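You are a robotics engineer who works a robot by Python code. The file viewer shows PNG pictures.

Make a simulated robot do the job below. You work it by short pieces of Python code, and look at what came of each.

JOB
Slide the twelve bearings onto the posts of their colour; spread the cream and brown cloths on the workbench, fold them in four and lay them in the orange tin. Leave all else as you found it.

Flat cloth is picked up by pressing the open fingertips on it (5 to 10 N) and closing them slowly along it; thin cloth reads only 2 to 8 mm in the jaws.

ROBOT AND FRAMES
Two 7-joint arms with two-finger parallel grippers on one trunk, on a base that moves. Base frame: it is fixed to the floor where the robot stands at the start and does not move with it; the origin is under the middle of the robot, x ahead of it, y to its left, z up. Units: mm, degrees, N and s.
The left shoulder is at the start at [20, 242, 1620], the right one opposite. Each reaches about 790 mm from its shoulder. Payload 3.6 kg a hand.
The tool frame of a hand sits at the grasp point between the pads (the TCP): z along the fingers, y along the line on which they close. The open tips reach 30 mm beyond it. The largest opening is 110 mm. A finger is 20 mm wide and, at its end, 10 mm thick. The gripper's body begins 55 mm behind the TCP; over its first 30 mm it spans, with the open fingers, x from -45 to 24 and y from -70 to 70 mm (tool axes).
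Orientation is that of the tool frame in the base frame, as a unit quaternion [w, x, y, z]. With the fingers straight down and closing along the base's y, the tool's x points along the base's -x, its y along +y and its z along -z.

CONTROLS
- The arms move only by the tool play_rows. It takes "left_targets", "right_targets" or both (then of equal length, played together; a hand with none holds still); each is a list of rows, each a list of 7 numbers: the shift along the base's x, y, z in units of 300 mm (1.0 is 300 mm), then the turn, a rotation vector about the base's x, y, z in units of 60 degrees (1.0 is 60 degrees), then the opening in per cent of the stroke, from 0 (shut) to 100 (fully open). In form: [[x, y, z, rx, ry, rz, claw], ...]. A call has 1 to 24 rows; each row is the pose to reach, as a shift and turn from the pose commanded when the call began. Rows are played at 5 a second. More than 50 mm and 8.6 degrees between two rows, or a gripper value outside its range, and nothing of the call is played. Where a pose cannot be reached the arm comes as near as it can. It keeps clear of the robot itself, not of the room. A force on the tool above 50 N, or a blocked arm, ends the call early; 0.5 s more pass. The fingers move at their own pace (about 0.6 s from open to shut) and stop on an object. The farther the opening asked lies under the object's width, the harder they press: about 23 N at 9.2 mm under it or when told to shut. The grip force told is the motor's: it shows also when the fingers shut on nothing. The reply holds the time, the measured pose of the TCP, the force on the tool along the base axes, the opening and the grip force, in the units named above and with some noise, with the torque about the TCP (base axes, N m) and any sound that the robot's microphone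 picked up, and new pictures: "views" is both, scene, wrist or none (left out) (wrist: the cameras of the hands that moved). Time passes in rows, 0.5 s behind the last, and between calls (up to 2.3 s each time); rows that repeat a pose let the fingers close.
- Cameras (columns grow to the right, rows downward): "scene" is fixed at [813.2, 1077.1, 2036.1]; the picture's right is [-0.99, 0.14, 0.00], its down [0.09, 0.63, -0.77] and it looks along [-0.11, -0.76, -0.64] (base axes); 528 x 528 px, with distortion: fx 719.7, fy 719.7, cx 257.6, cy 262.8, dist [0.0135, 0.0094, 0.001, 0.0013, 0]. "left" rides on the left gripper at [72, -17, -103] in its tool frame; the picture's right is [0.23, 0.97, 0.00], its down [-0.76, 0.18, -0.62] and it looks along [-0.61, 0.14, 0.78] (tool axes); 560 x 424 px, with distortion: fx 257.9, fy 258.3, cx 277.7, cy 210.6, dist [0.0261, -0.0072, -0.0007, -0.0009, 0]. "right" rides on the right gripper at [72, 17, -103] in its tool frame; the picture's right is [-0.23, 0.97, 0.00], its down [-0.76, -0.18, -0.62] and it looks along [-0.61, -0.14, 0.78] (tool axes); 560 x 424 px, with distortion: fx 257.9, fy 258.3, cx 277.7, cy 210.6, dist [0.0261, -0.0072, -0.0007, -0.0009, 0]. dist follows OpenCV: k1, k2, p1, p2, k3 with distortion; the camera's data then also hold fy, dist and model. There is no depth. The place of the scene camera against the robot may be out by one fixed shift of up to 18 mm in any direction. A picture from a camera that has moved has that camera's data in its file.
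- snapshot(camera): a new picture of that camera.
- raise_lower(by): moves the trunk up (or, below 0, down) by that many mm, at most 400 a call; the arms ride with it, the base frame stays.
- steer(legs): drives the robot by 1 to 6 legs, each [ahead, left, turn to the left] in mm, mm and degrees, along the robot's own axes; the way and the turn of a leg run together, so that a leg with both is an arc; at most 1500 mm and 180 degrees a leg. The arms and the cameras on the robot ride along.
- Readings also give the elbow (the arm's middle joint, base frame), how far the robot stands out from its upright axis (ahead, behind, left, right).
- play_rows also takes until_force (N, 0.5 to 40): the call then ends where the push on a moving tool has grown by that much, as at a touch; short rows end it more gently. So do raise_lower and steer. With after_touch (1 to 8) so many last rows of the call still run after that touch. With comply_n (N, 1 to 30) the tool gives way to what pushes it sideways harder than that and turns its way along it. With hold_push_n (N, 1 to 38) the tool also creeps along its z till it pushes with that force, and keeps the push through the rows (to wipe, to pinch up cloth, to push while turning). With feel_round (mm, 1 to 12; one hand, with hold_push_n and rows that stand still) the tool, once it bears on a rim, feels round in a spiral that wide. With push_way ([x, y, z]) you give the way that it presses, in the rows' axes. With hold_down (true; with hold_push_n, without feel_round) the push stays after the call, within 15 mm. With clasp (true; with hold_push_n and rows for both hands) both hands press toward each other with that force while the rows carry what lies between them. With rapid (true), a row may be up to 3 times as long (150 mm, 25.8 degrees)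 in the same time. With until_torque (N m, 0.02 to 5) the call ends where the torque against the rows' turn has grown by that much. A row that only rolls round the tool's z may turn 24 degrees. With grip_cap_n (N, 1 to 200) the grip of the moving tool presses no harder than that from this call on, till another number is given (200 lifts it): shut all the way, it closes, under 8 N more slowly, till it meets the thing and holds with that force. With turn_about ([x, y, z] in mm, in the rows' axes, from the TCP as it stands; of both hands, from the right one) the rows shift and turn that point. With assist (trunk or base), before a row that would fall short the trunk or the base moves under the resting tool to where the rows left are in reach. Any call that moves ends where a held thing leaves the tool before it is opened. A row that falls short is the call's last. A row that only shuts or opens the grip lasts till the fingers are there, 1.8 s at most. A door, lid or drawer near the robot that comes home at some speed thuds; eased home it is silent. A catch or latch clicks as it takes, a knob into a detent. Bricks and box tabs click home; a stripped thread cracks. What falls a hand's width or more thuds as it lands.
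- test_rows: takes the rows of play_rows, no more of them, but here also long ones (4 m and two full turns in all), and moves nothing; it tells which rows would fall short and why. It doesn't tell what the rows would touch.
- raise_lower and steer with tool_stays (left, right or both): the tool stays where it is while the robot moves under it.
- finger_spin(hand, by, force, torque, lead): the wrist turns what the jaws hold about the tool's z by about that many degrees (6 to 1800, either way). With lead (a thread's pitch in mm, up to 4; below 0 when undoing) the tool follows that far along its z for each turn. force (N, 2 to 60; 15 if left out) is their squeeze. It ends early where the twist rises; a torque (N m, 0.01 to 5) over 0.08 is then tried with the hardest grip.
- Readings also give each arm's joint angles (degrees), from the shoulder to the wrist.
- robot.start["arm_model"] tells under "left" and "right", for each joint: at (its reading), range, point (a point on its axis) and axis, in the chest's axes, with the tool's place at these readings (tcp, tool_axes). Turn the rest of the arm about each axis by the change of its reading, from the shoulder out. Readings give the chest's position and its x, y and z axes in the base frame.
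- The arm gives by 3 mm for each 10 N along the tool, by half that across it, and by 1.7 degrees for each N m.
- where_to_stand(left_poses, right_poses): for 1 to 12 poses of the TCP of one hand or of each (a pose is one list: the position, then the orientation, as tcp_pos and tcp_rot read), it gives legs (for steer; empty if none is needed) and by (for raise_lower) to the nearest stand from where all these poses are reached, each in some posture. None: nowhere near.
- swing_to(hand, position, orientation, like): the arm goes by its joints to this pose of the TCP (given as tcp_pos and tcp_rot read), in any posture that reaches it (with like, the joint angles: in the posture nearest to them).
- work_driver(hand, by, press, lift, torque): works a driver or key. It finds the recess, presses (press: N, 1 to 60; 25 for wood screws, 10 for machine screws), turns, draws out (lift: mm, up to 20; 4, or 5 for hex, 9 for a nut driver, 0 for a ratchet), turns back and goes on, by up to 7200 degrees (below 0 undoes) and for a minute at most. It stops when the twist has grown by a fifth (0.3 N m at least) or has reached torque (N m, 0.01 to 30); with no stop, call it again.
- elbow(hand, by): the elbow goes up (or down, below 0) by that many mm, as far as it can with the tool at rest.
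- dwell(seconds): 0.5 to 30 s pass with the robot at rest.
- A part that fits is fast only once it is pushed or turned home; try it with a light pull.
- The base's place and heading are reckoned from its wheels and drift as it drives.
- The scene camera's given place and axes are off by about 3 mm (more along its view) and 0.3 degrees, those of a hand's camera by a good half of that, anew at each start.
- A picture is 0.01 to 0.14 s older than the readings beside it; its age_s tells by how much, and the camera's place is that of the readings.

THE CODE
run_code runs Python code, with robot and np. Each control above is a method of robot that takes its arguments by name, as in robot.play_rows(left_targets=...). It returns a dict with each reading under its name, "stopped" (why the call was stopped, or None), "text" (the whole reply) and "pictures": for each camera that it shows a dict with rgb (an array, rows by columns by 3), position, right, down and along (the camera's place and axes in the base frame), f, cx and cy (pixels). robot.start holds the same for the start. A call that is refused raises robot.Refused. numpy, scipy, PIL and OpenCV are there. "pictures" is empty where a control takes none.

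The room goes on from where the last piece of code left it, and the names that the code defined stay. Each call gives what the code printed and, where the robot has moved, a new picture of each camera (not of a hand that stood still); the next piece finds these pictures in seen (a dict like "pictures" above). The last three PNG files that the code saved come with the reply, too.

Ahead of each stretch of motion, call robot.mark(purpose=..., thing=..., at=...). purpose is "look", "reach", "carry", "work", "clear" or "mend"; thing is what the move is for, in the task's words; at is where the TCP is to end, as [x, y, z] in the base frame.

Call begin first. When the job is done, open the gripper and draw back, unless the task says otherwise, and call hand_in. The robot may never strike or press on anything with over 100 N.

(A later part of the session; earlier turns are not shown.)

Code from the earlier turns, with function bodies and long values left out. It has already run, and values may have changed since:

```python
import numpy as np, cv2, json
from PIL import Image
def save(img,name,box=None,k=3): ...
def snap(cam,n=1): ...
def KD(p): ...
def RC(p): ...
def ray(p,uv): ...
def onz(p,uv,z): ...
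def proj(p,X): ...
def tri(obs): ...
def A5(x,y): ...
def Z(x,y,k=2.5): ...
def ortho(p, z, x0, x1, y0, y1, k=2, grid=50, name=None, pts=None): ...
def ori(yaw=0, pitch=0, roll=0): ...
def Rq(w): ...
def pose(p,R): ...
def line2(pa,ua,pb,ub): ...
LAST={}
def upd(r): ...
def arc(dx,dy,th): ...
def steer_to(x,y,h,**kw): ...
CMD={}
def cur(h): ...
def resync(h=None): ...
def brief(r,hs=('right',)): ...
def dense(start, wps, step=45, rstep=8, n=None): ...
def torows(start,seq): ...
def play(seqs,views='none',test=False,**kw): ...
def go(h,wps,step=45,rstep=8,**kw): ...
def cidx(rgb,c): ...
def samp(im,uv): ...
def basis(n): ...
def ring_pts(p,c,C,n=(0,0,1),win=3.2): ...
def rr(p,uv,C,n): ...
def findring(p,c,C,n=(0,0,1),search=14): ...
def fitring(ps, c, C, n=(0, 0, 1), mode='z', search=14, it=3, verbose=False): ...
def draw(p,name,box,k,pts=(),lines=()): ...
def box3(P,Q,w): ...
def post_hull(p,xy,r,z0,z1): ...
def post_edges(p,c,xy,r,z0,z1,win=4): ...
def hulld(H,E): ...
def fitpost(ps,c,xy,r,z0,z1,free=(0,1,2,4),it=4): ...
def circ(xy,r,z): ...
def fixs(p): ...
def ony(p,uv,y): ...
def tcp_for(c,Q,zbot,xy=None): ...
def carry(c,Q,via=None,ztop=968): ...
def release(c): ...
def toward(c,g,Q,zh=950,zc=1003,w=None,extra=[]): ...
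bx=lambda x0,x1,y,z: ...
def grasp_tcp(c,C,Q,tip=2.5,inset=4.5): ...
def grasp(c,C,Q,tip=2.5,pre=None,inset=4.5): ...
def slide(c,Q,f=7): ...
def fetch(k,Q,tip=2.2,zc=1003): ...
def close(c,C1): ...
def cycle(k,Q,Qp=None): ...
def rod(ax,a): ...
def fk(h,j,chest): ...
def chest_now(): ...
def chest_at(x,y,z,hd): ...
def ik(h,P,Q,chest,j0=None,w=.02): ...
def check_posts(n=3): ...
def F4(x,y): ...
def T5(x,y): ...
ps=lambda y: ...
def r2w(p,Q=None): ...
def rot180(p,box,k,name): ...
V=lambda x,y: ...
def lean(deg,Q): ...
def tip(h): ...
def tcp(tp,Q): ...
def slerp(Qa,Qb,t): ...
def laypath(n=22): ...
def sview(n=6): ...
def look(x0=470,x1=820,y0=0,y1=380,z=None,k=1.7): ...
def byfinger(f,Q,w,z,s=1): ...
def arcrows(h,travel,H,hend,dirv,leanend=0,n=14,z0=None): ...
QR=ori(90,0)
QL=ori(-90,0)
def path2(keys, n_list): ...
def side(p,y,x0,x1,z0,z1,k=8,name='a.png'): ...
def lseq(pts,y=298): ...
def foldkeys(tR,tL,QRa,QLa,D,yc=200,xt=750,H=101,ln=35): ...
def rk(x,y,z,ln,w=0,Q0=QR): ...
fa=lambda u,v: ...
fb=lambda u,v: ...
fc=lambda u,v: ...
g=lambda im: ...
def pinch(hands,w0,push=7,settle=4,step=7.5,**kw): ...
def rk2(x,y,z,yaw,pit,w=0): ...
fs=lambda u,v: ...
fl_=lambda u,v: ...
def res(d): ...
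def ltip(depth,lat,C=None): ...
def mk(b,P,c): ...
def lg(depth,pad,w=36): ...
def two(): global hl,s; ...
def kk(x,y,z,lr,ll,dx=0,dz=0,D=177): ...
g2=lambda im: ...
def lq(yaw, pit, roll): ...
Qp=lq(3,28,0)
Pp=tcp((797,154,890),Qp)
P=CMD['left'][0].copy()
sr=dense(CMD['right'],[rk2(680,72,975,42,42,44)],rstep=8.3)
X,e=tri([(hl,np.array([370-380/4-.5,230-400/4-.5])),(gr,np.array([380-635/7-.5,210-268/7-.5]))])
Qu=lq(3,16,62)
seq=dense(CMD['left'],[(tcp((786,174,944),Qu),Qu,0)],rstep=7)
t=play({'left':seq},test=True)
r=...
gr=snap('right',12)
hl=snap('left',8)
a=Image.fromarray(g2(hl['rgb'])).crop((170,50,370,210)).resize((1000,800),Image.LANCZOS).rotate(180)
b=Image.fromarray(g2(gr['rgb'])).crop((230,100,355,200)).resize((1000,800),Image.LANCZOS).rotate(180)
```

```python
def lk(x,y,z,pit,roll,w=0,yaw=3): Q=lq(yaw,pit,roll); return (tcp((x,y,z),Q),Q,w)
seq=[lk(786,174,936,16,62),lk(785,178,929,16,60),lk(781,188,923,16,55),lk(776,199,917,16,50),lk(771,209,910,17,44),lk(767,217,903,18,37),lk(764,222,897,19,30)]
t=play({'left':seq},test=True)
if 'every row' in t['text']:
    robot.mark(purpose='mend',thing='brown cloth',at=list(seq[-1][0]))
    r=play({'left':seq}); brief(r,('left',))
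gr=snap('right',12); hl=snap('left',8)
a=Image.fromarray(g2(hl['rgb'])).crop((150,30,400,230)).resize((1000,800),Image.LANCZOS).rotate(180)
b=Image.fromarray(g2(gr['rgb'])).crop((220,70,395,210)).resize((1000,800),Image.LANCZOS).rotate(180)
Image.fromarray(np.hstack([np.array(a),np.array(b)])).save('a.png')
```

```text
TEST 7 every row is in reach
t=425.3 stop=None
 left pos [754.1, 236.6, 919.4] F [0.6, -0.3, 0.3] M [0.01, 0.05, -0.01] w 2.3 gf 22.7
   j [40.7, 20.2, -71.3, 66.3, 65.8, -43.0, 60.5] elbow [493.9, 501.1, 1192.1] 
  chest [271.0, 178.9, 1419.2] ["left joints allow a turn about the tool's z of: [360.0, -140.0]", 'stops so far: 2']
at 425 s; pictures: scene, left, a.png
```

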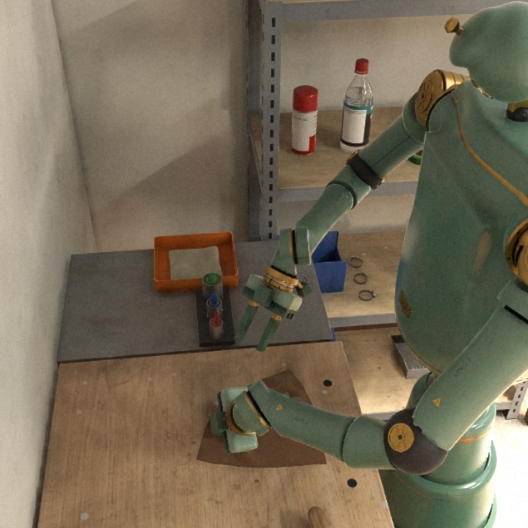

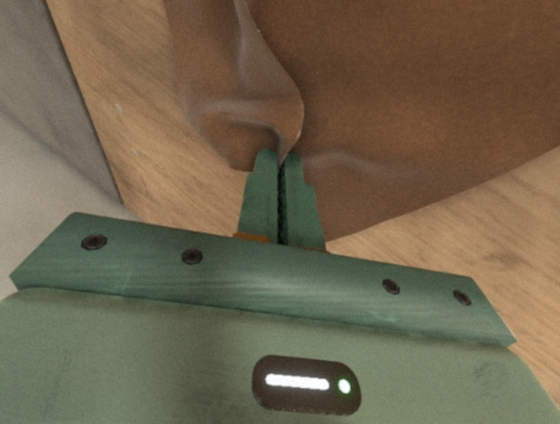

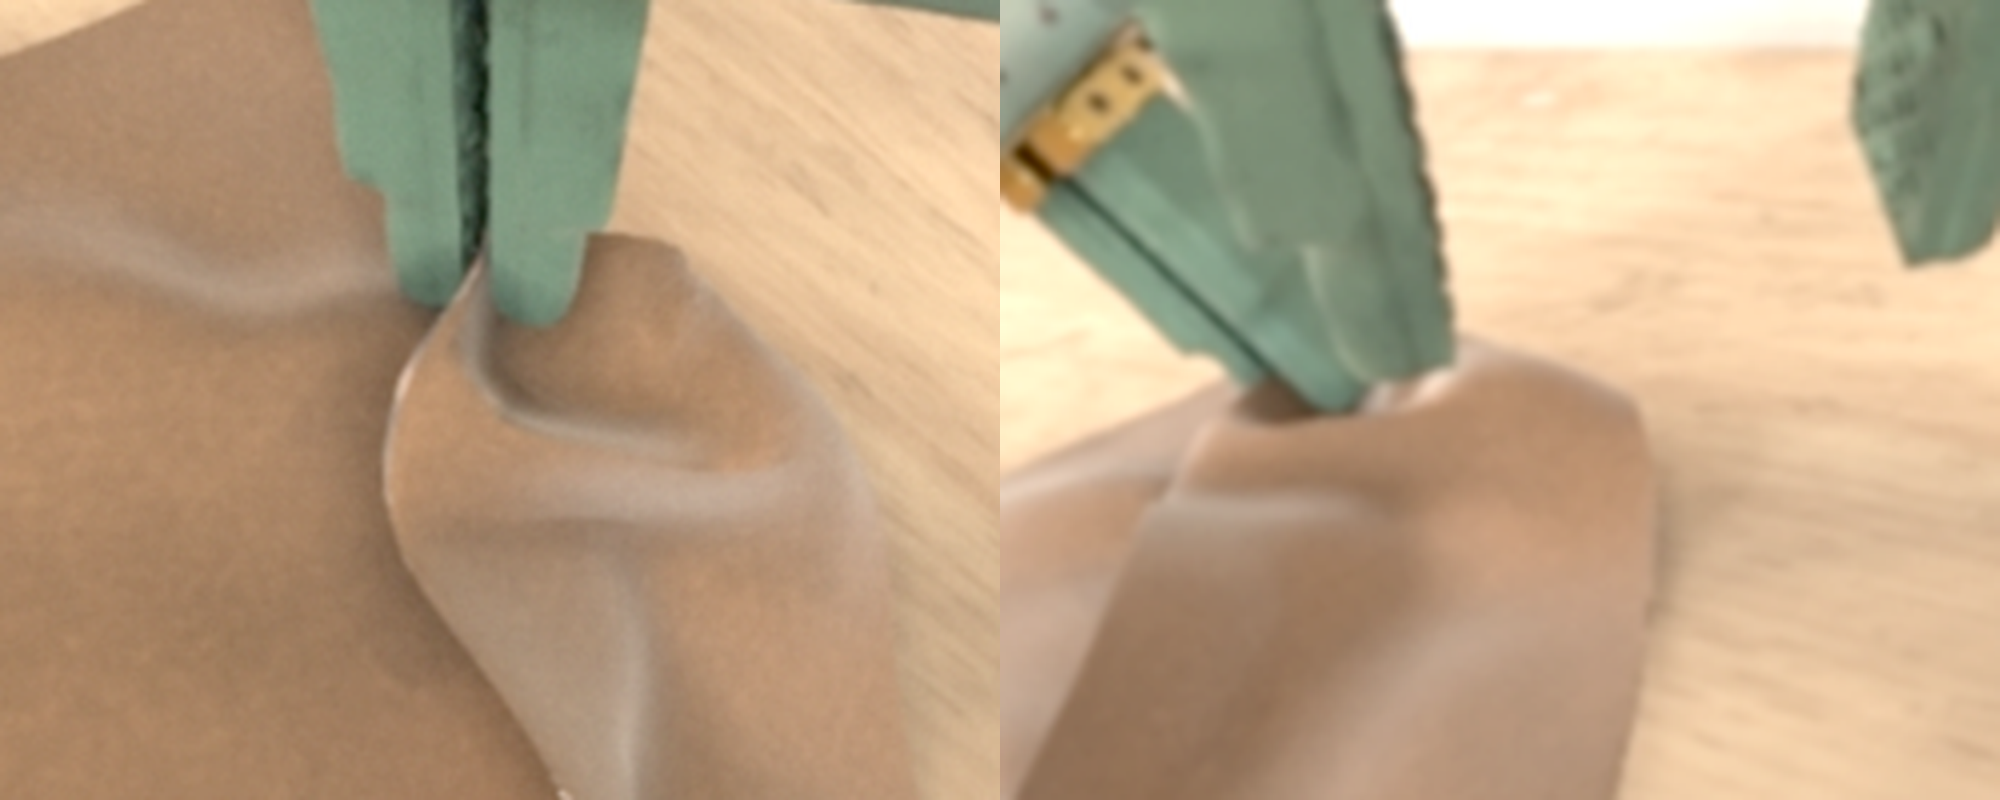

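```python
import inspect
s,hl,gr=look(520,860,20,380,k=1.6)
Image.fromarray(g(gr['rgb']) if True else gr['rgb']).resize((1120,848),Image.LANCZOS).save('b.png')
Image.fromarray(g(hl['rgb'])).resize((1120,848),Image.LANCZOS).save('c.png')
```

```text
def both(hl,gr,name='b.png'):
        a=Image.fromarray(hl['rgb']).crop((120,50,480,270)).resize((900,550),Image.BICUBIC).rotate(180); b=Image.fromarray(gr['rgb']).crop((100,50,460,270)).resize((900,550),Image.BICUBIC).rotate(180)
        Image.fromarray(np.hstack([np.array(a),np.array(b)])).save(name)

at 425 s; pictures: a.png, b.png, c.png
```

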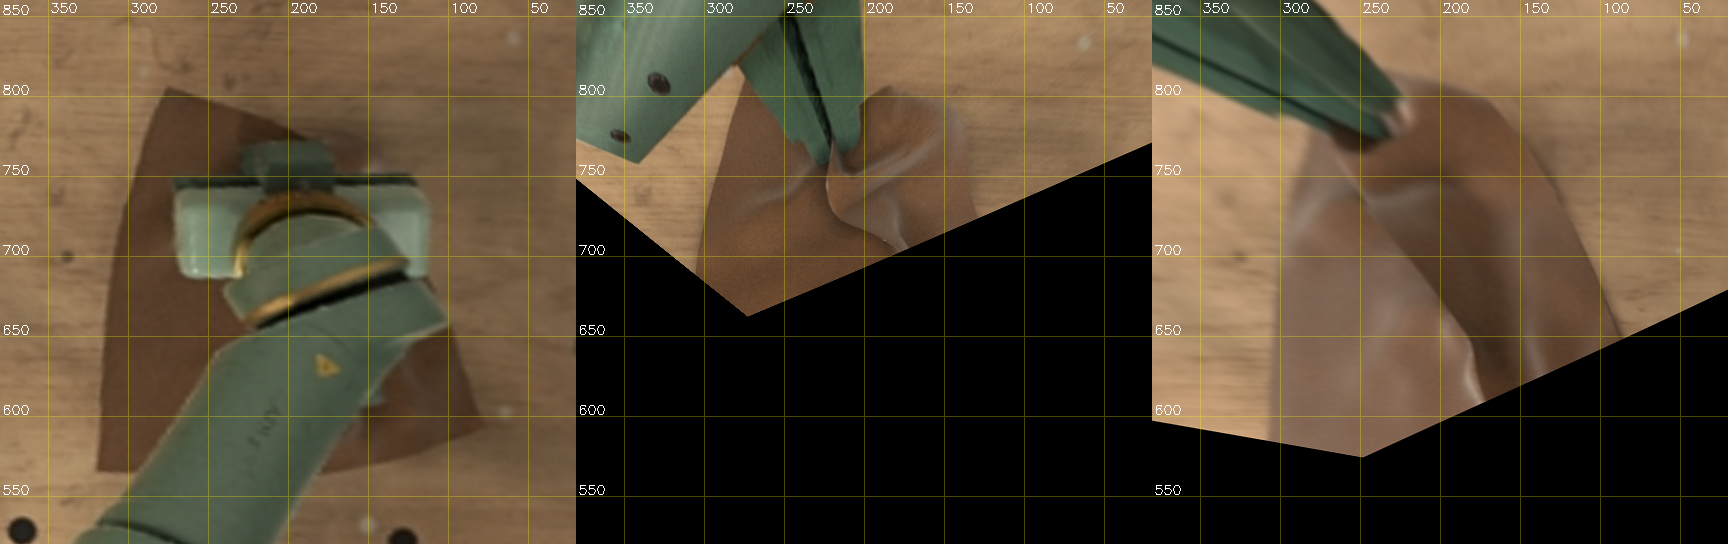

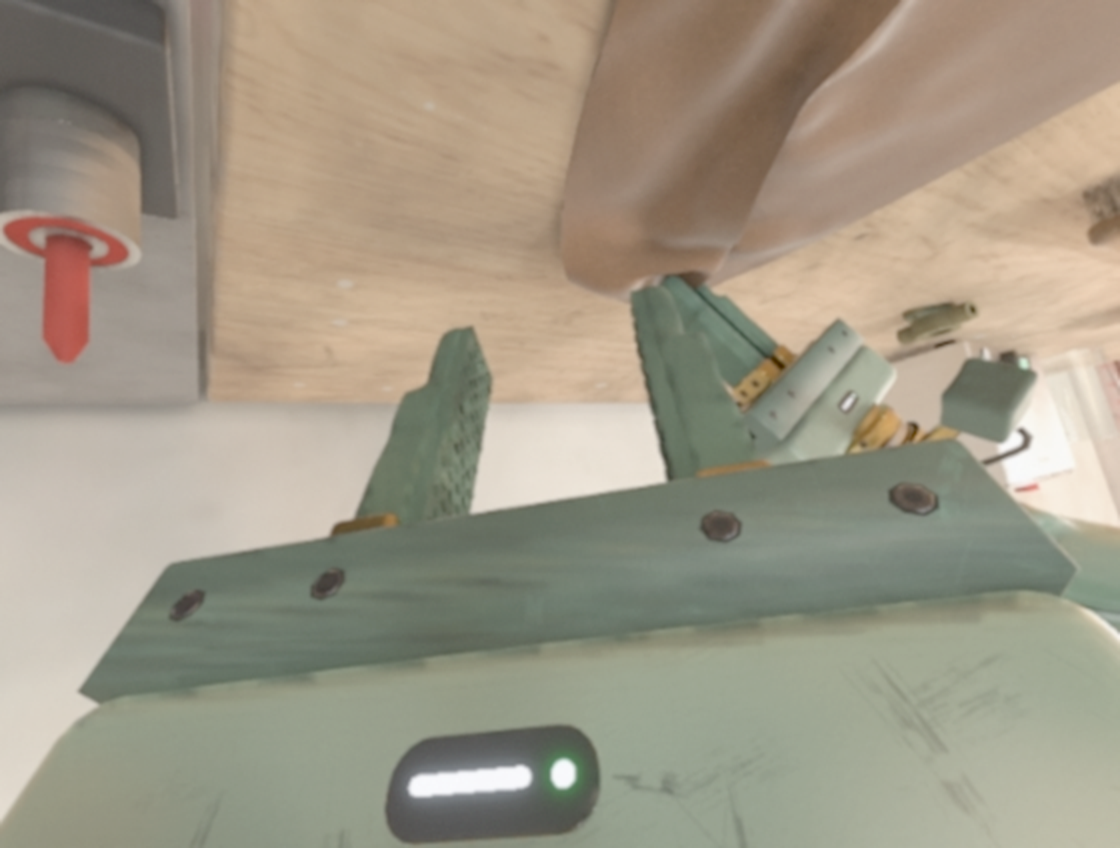

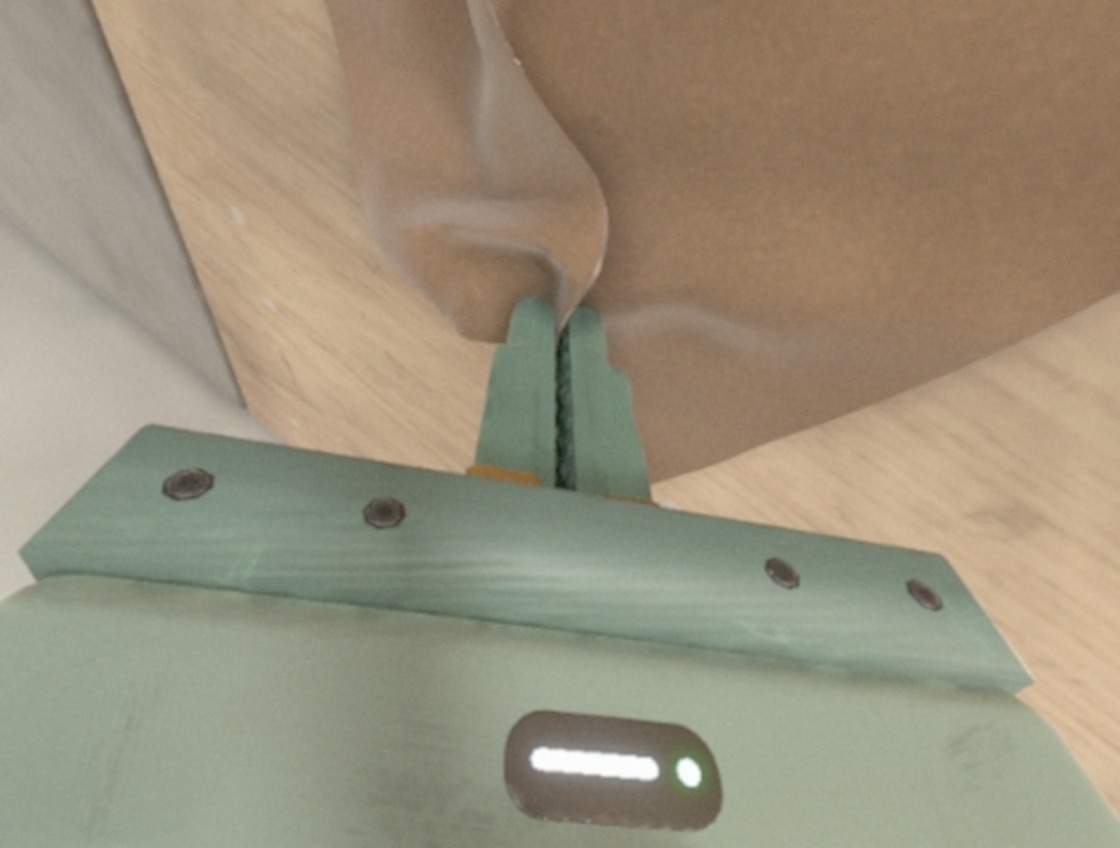

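```python
print(QR.as_matrix().round(2), QL.as_matrix().round(2))
print(LAST['right_joint angles'],LAST['left_joint angles'])
for P,Q in [((800,115,955),ori(100,35)),((800,115,955),ori(90,35)),((805,115,955),lean(10,ori(90,35))),((815,115,960),lean(15,ori(100,35))),((830,115,960),lean(15,ori(110,35)))]:
    j,err,pts=ik('right',np.array(P,float),Q,chest_now(),np.array(LAST['right_joint angles'],float))
    print(P,np.round(j),np.round(err,1),'elbow',np.round(pts[3]),'cam',np.round(np.array(P)+Q.apply([72,17,-103])))
```

```text
[[-0. -1.  0.]
 [-1.  0.  0.]
 [-0.  0. -1.]] [[-0.  1.  0.]
 [ 1.  0.  0.]
 [ 0.  0. -1.]]
[17.0, 37.6, -51.1, 107.9, 43.0, -54.8, 25.4] [40.7, 20.2, -71.3, 66.3, 65.8, -43.0, 60.5]
(800, 115, 955) [ 56.  -5. -24.  11.  79. -80. -82.] 11.5 elbow [ 556.  -26. 1261.] cam [804.  -4. 998.]
(800, 115, 955) [ 52.  -3. -28.  19.  81. -78. -71.] 0.2 elbow [ 545.  -37. 1242.] cam [783.  -3. 998.]
(805, 115, 955) [ 43.   4. -37.  40.  82. -70. -69.] 0.1 elbow [ 516.  -71. 1204.] cam [781.  -3. 994.]
(815, 115, 960) [ 47.   1. -34.  31.  81. -72. -83.] 0.1 elbow [ 531.  -55. 1221.] cam [ 807.   -4. 1003.]
(830, 115, 960) [  57.   -5.  -27.   11.   77.  -72. -100.] 13.2 elbow [ 559.  -24. 1266.] cam [ 842.   -2. 1008.]
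at 425 s; pictures: none, as the robot has not moved
```

```python
Qv=lean(15,ori(100,35))
robot.mark(purpose='reach',thing='brown cloth',at=[812,112,960])
seq=dense(CMD['right'],[((745,85,1005),slerp(CMD['right'][1],Qv,.55),44),((812,112,960),Qv,44)])
cams=np.array([p+Q.apply([72,17,-103]) for p,Q,w in seq]); print(np.round(cams), np.linalg.norm(cams-[743,-40,965],axis=1).min())
r=play({'right':seq}); brief(r,('right','left'))
s,hl,gr=look(620,860,60,330,k=2)
Image.fromarray(g(gr['rgb'])).crop((80,0,480,260)).resize((1400,910),Image.LANCZOS).rotate(180).save('b.png')
```

```text
[[ 586.  -15. 1027.]
 [ 611.  -19. 1029.]
 [ 636.  -22. 1031.]
 [ 662.  -24. 1034.]
 [ 689.  -24. 1037.]
 [ 718.  -22. 1028.]
 [ 746.  -19. 1019.]
 [ 775.  -14. 1011.]
 [ 804.   -7. 1003.]] 58.42285263429699
t=427.6 stop=None
 right pos [812.5, 112.1, 959.1] F [-1.2, 1.2, -1.3] M [-0.04, -0.17, -0.16] w 43.7 gf 0.1
   j [51.9, 7.0, -60.5, 33.7, 102.4, -63.2, -82.0] elbow [538.9, -78.0, 1232.9]
 left pos [754.5, 236.9, 919.4] F [1.0, -0.2, 0.7] M [0.03, 0.11, -0.03] w 2.3 gf 22.4
   j [40.7, 20.2, -71.2, 66.2, 66.0, -43.0, 60.3] elbow [493.9, 499.8, 1192.1] 
  chest [271.2, 180.0, 1419.3] ["right joints allow a turn about the tool's z of: [260.0, -90.0]", 'stops so far: 2']
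at 428 s; pictures: scene, right, a.png, b.png
```

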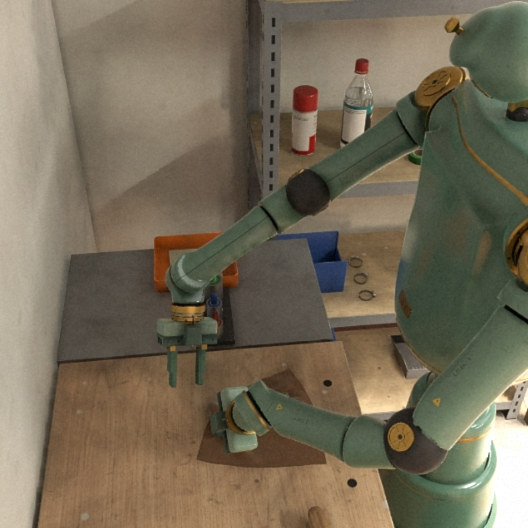

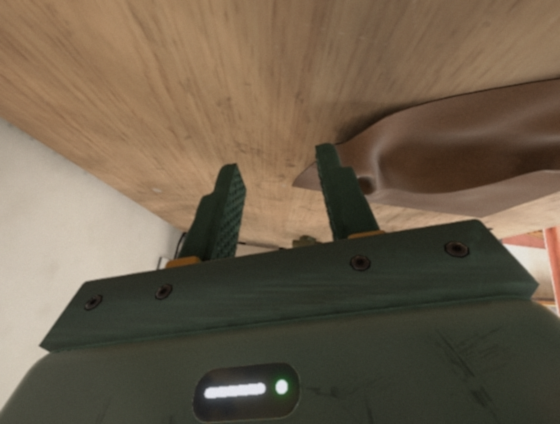

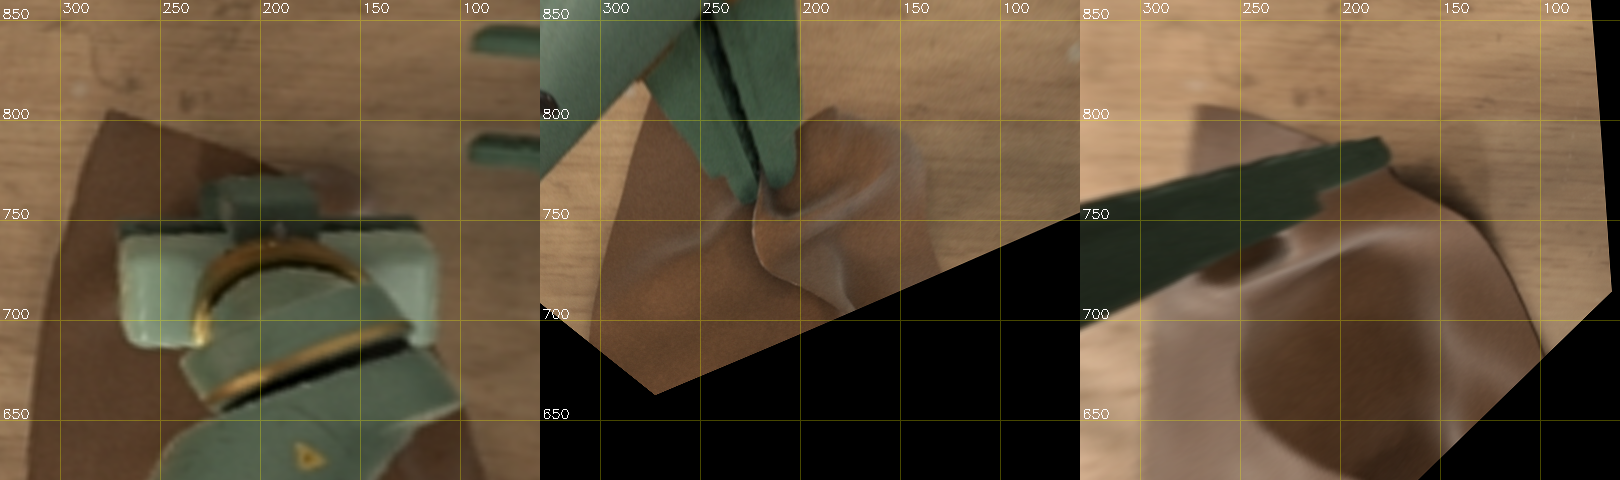

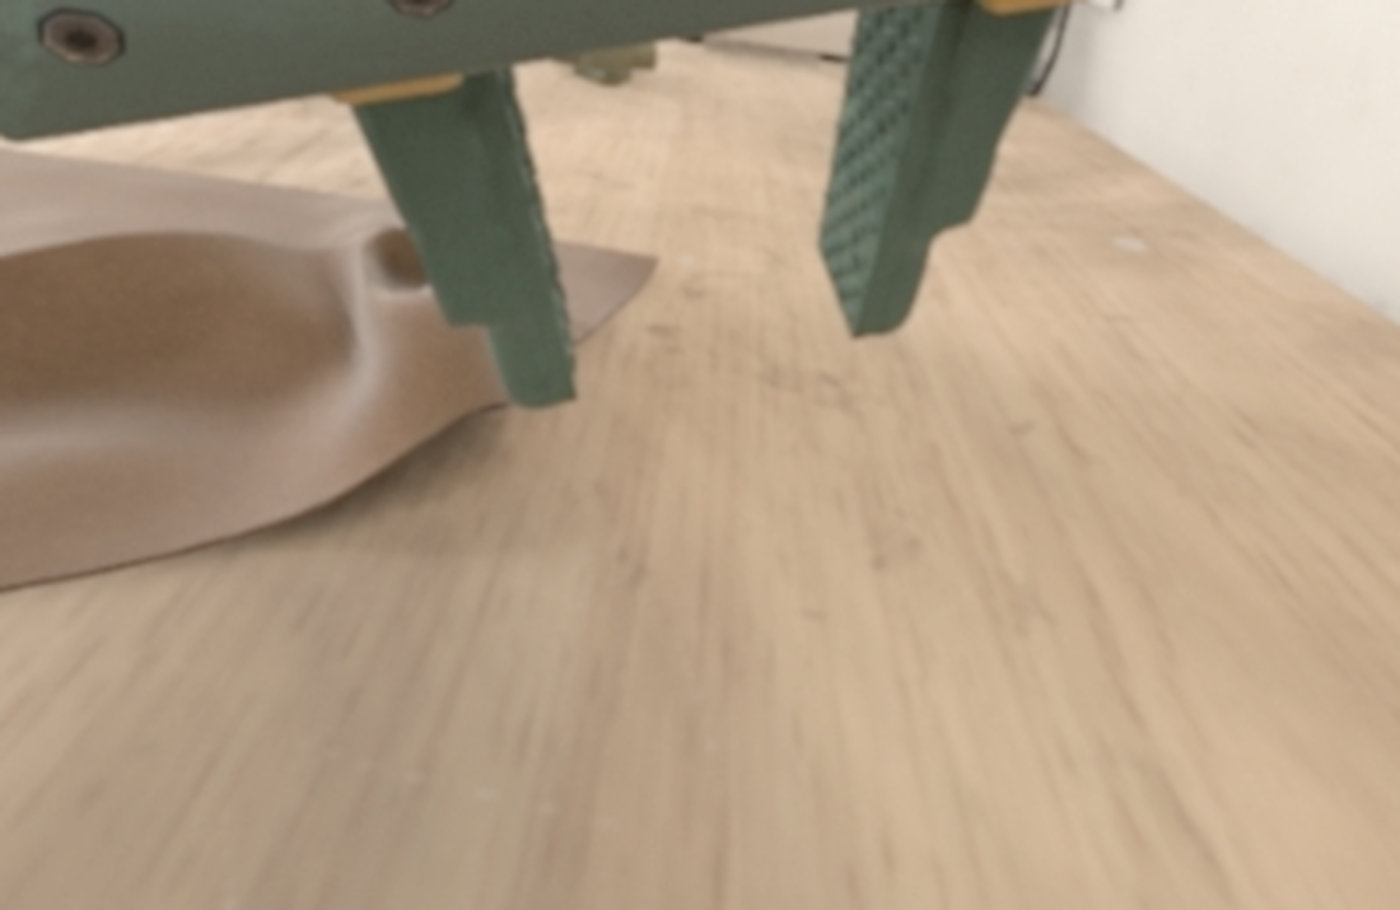

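```python
r=play({'right':[(CMD['right'][0],CMD['right'][1],0)]}); brief(r,('right',))
gr=snap('right',4); hl=snap('left',4)
Image.fromarray(g(gr['rgb'])).crop((260,60,460,220)).resize((1200,960),Image.LANCZOS).rotate(180).save('a.png')
Image.fromarray(g(hl['rgb'])).crop((140,60,340,220)).resize((1200,960),Image.LANCZOS).rotate(180).save('b.png')
```

```text
t=429.2 stop=None
 right pos [812.8, 111.2, 958.5] F [-1.5, 1.3, -1.1] M [-0.06, -0.19, -0.17] w 0.0 gf 14.8
   j [52.0, 6.8, -60.4, 33.3, 102.3, -63.2, -82.1] elbow [539.9, -76.9, 1233.1] 
  chest [271.1, 179.6, 1419.3] ["right joints allow a turn about the tool's z of: [260.0, -90.0]", 'stops so far: 2']
at 429 s; pictures: scene, right, a.png, b.png
```

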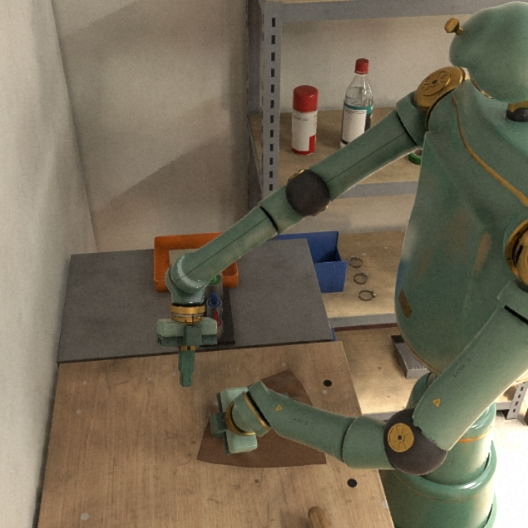

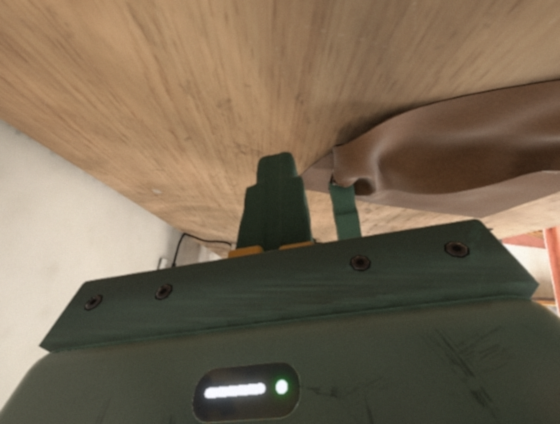

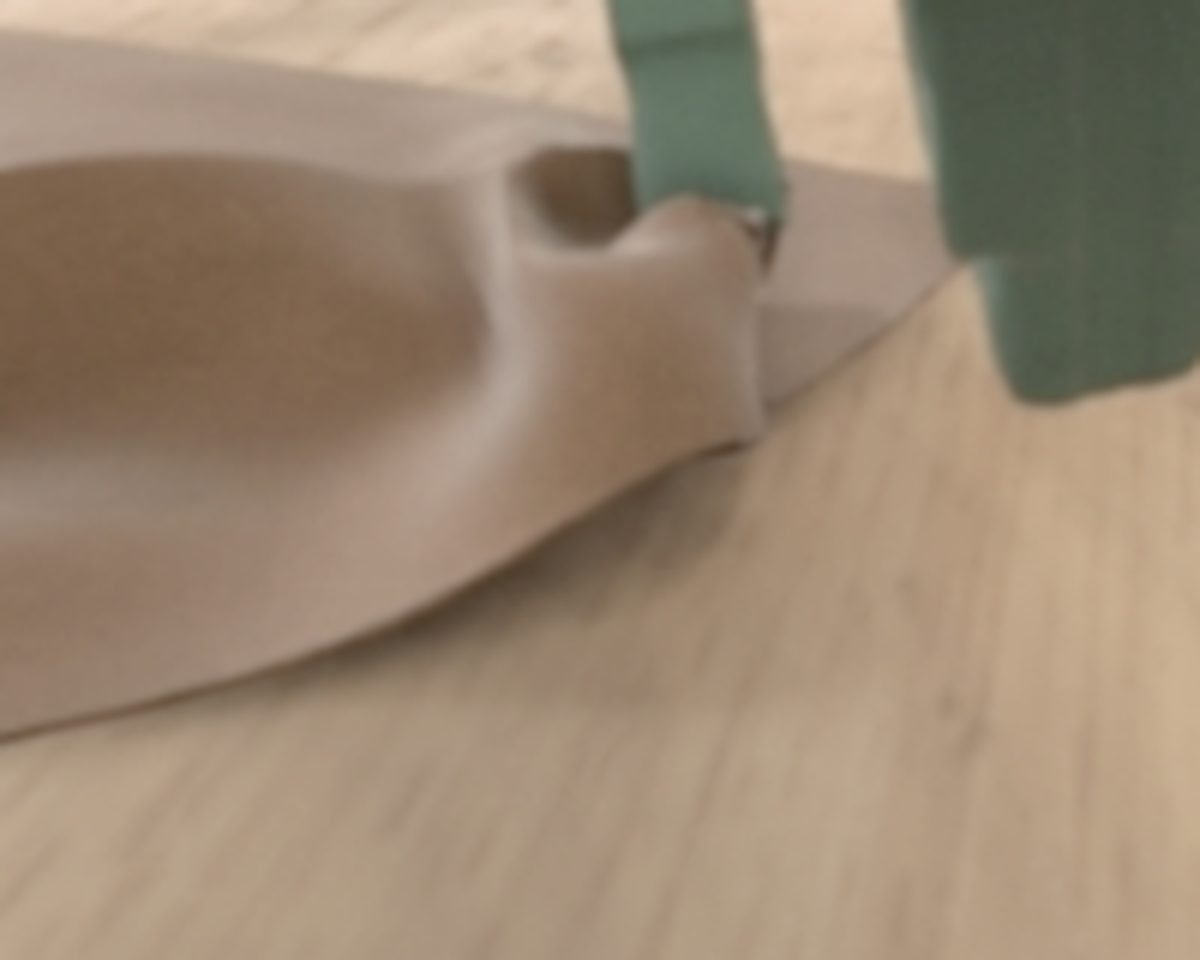

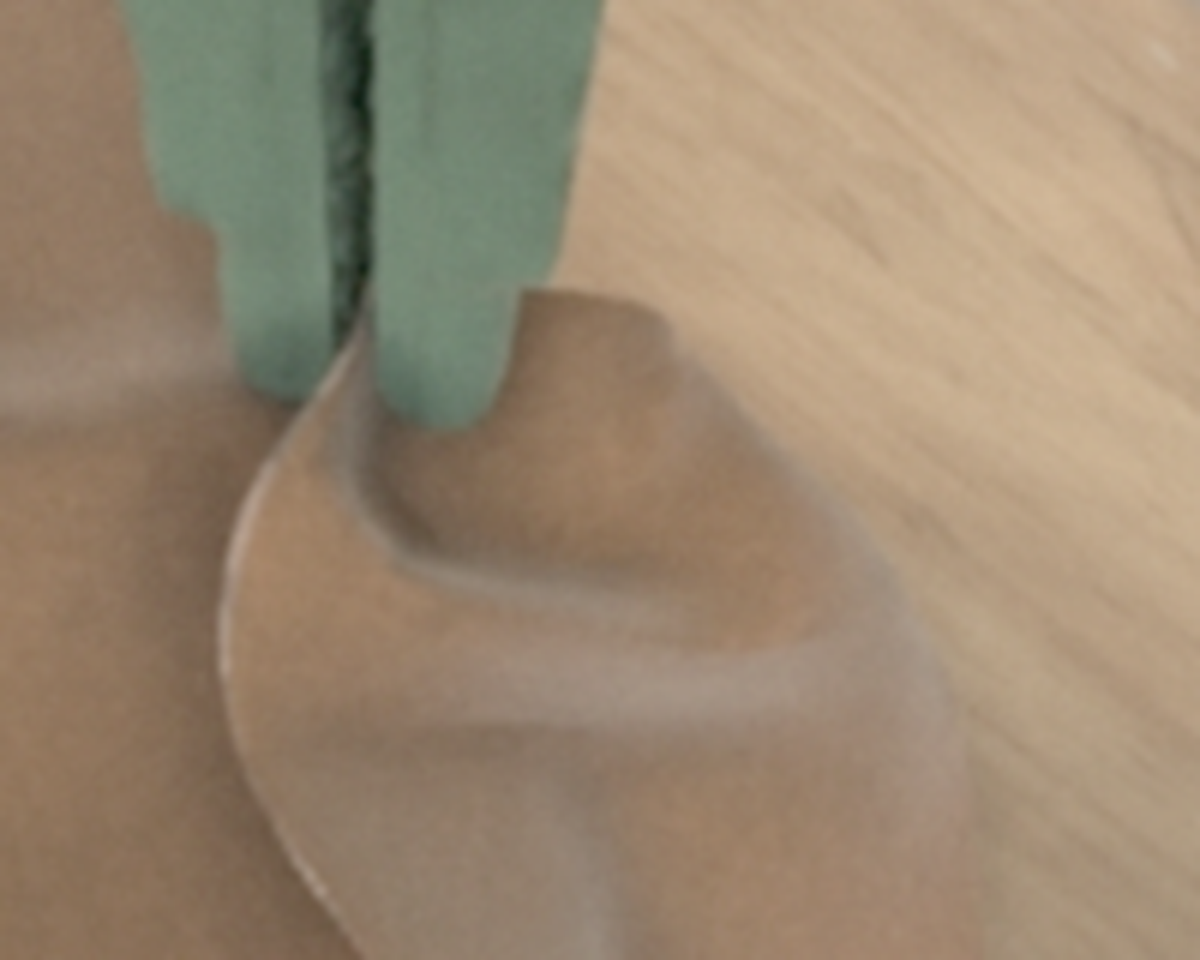

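```python
robot.mark(purpose='work',thing='brown cloth',at=list(np.round(lk(768,222,915,19,30)[0])))
r=go('left',[lk(768,222,915,19,30)],step=10); brief(r,('left',))
gr=snap('right',4); hl=snap('left',4)
def two(gr,hl,br=(260,60,460,240),bl=(140,40,340,220),name='a.png'):
    a=Image.fromarray(g(gr['rgb'])).crop(br).resize((900,810),Image.LANCZOS).rotate(180)
    b=Image.fromarray(g(hl['rgb'])).crop(bl).resize((900,810),Image.LANCZOS).rotate(180)
    Image.fromarray(np.hstack([np.array(a),np.array(b)])).save(name)
two(gr,hl)
```

```text
t=430.0 stop=None
 left pos [758.4, 238.1, 937.0] F [1.0, -0.2, 0.2] M [0.01, 0.09, -0.04] w 2.3 gf 22.4
   j [41.7, 21.6, -70.7, 69.6, 66.2, -45.9, 63.1] elbow [497.1, 507.9, 1197.9] 
  chest [271.2, 179.6, 1419.3] ["left joints allow a turn about the tool's z of: [360.0, -130.0]", 'stops so far: 2']
at 430 s; pictures: scene, left, a.png
```

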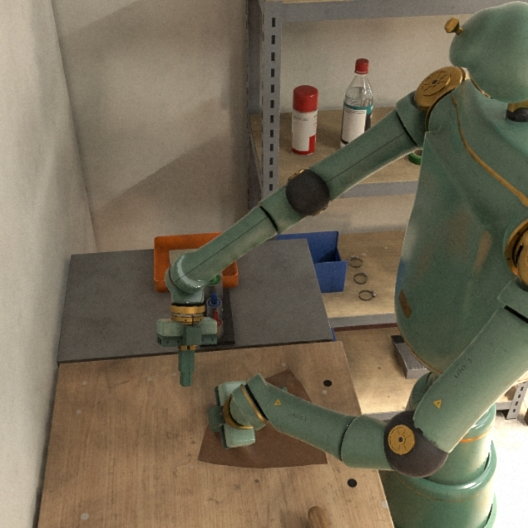

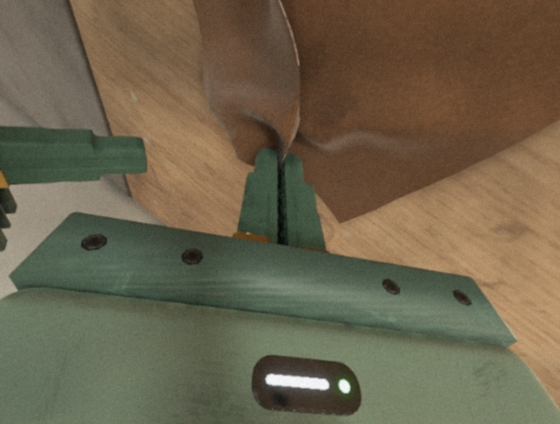

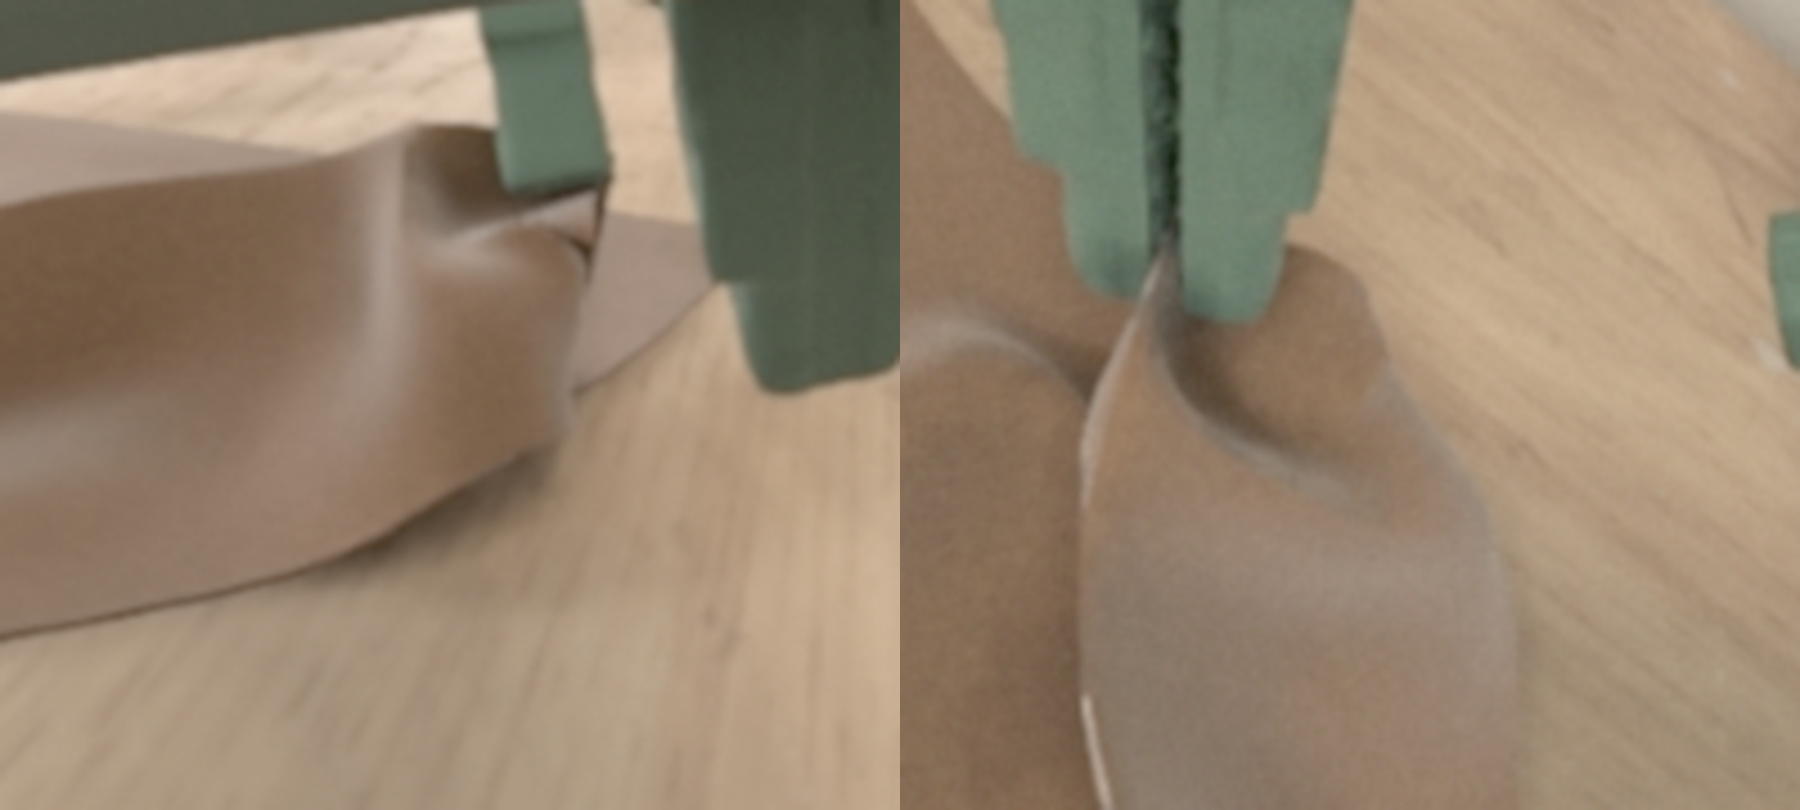

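```python
robot.mark(purpose='work',thing='brown cloth',at=list(np.round(lk(776,212,942,19,30)[0])))
r=go('left',[lk(776,212,942,19,30)],step=12); brief(r,('left',))
gr=snap('right',4); hl=snap('left',4)
two(gr,hl)
```

```text
t=431.0 stop=None
 left pos [766.7, 227.4, 963.8] F [0.8, -0.2, 0.6] M [0.05, 0.09, -0.03] w 2.3 gf 22.8
   j [43.9, 21.4, -70.0, 72.4, 66.8, -50.4, 67.1] elbow [506.2, 507.2, 1205.9] 
  chest [271.2, 179.5, 1419.3] ["left joints allow a turn about the tool's z of: [340.0, -130.0]", 'stops so far: 2']
at 431 s; pictures: scene, left, a.png
```

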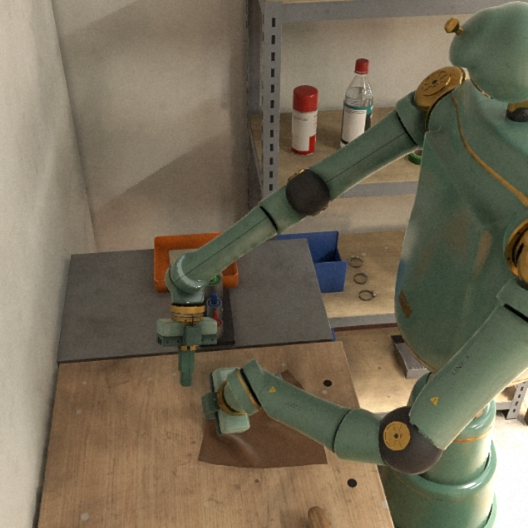

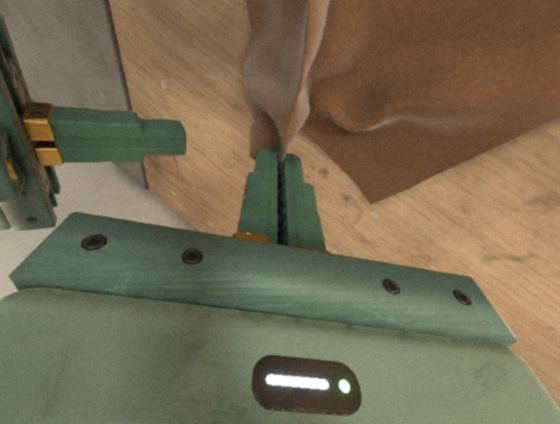

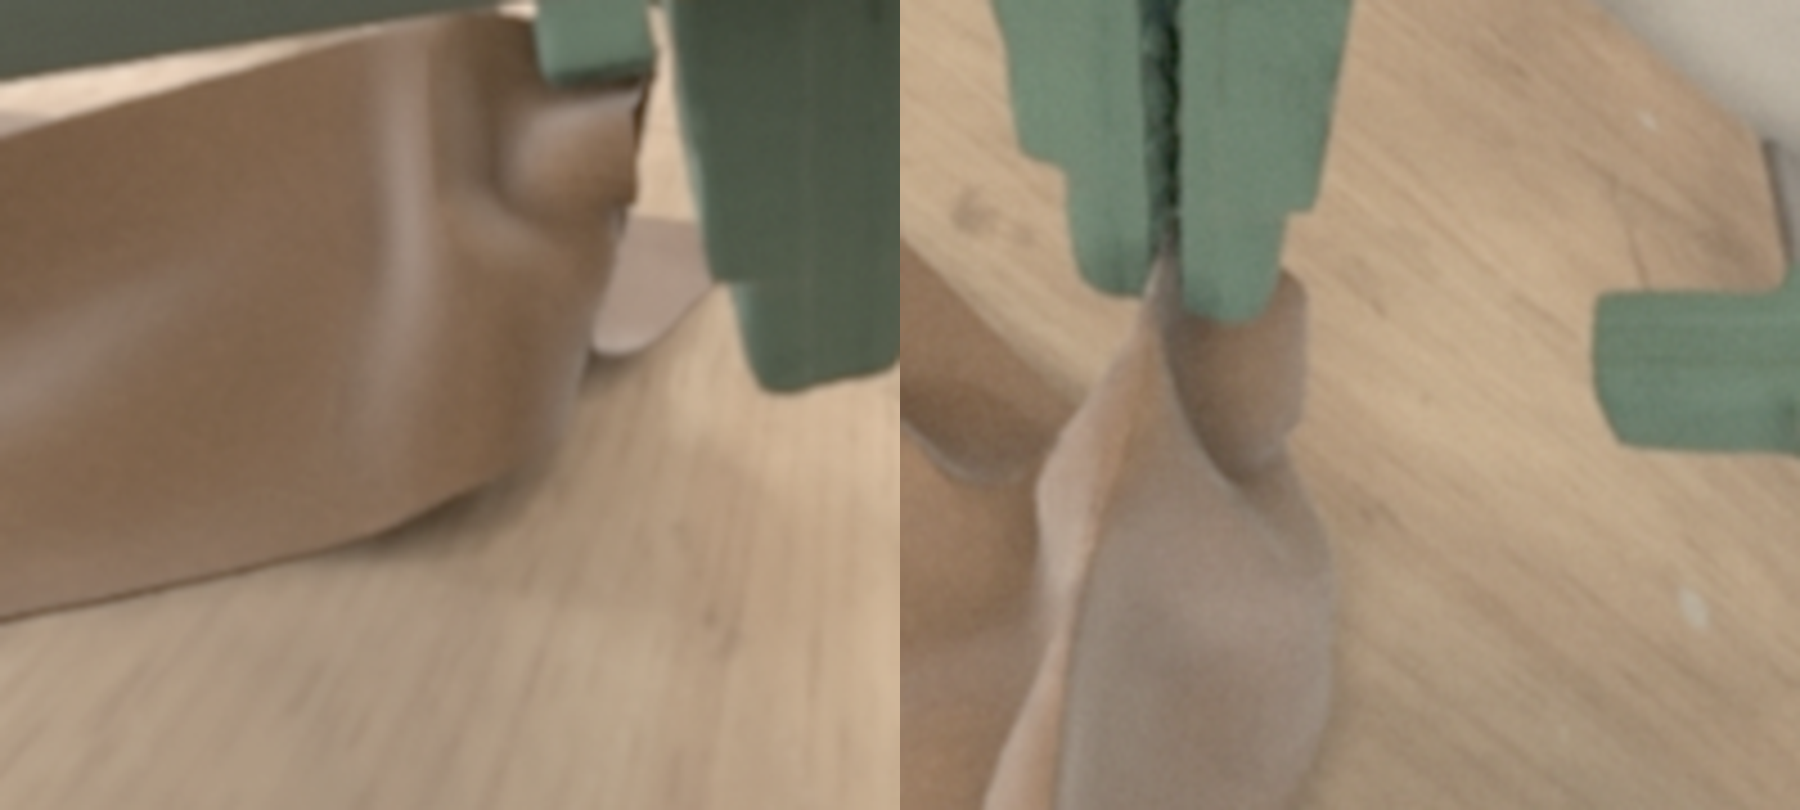

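```python
robot.mark(purpose='work',thing='brown cloth',at=list(np.round(lk(755,210,916,36,24)[0])))
seq=dense(CMD['left'],[lk(778,211,935,26,28),lk(755,210,916,36,24)],step=10,rstep=5)
t=play({'left':seq},test=True)
r=play({'left':seq}); brief(r,('left',))
gr=snap('right',4); hl=snap('left',4)
two(gr,hl)
```

```text
TEST 6 every row is in reach
t=432.8 stop=None
 left pos [737.9, 220.1, 936.4] F [1.2, 0.2, 0.4] M [-0.03, 0.13, -0.06] w 2.3 gf 22.7
   j [31.4, 19.2, -67.4, 80.0, 22.8, -51.1, 93.8] elbow [457.1, 496.0, 1162.9] 
  chest [270.7, 179.5, 1419.6] ["left joints allow a turn about the tool's z of: [350.0, -110.0]", 'stops so far: 2']
at 433 s; pictures: scene, left, a.png
```

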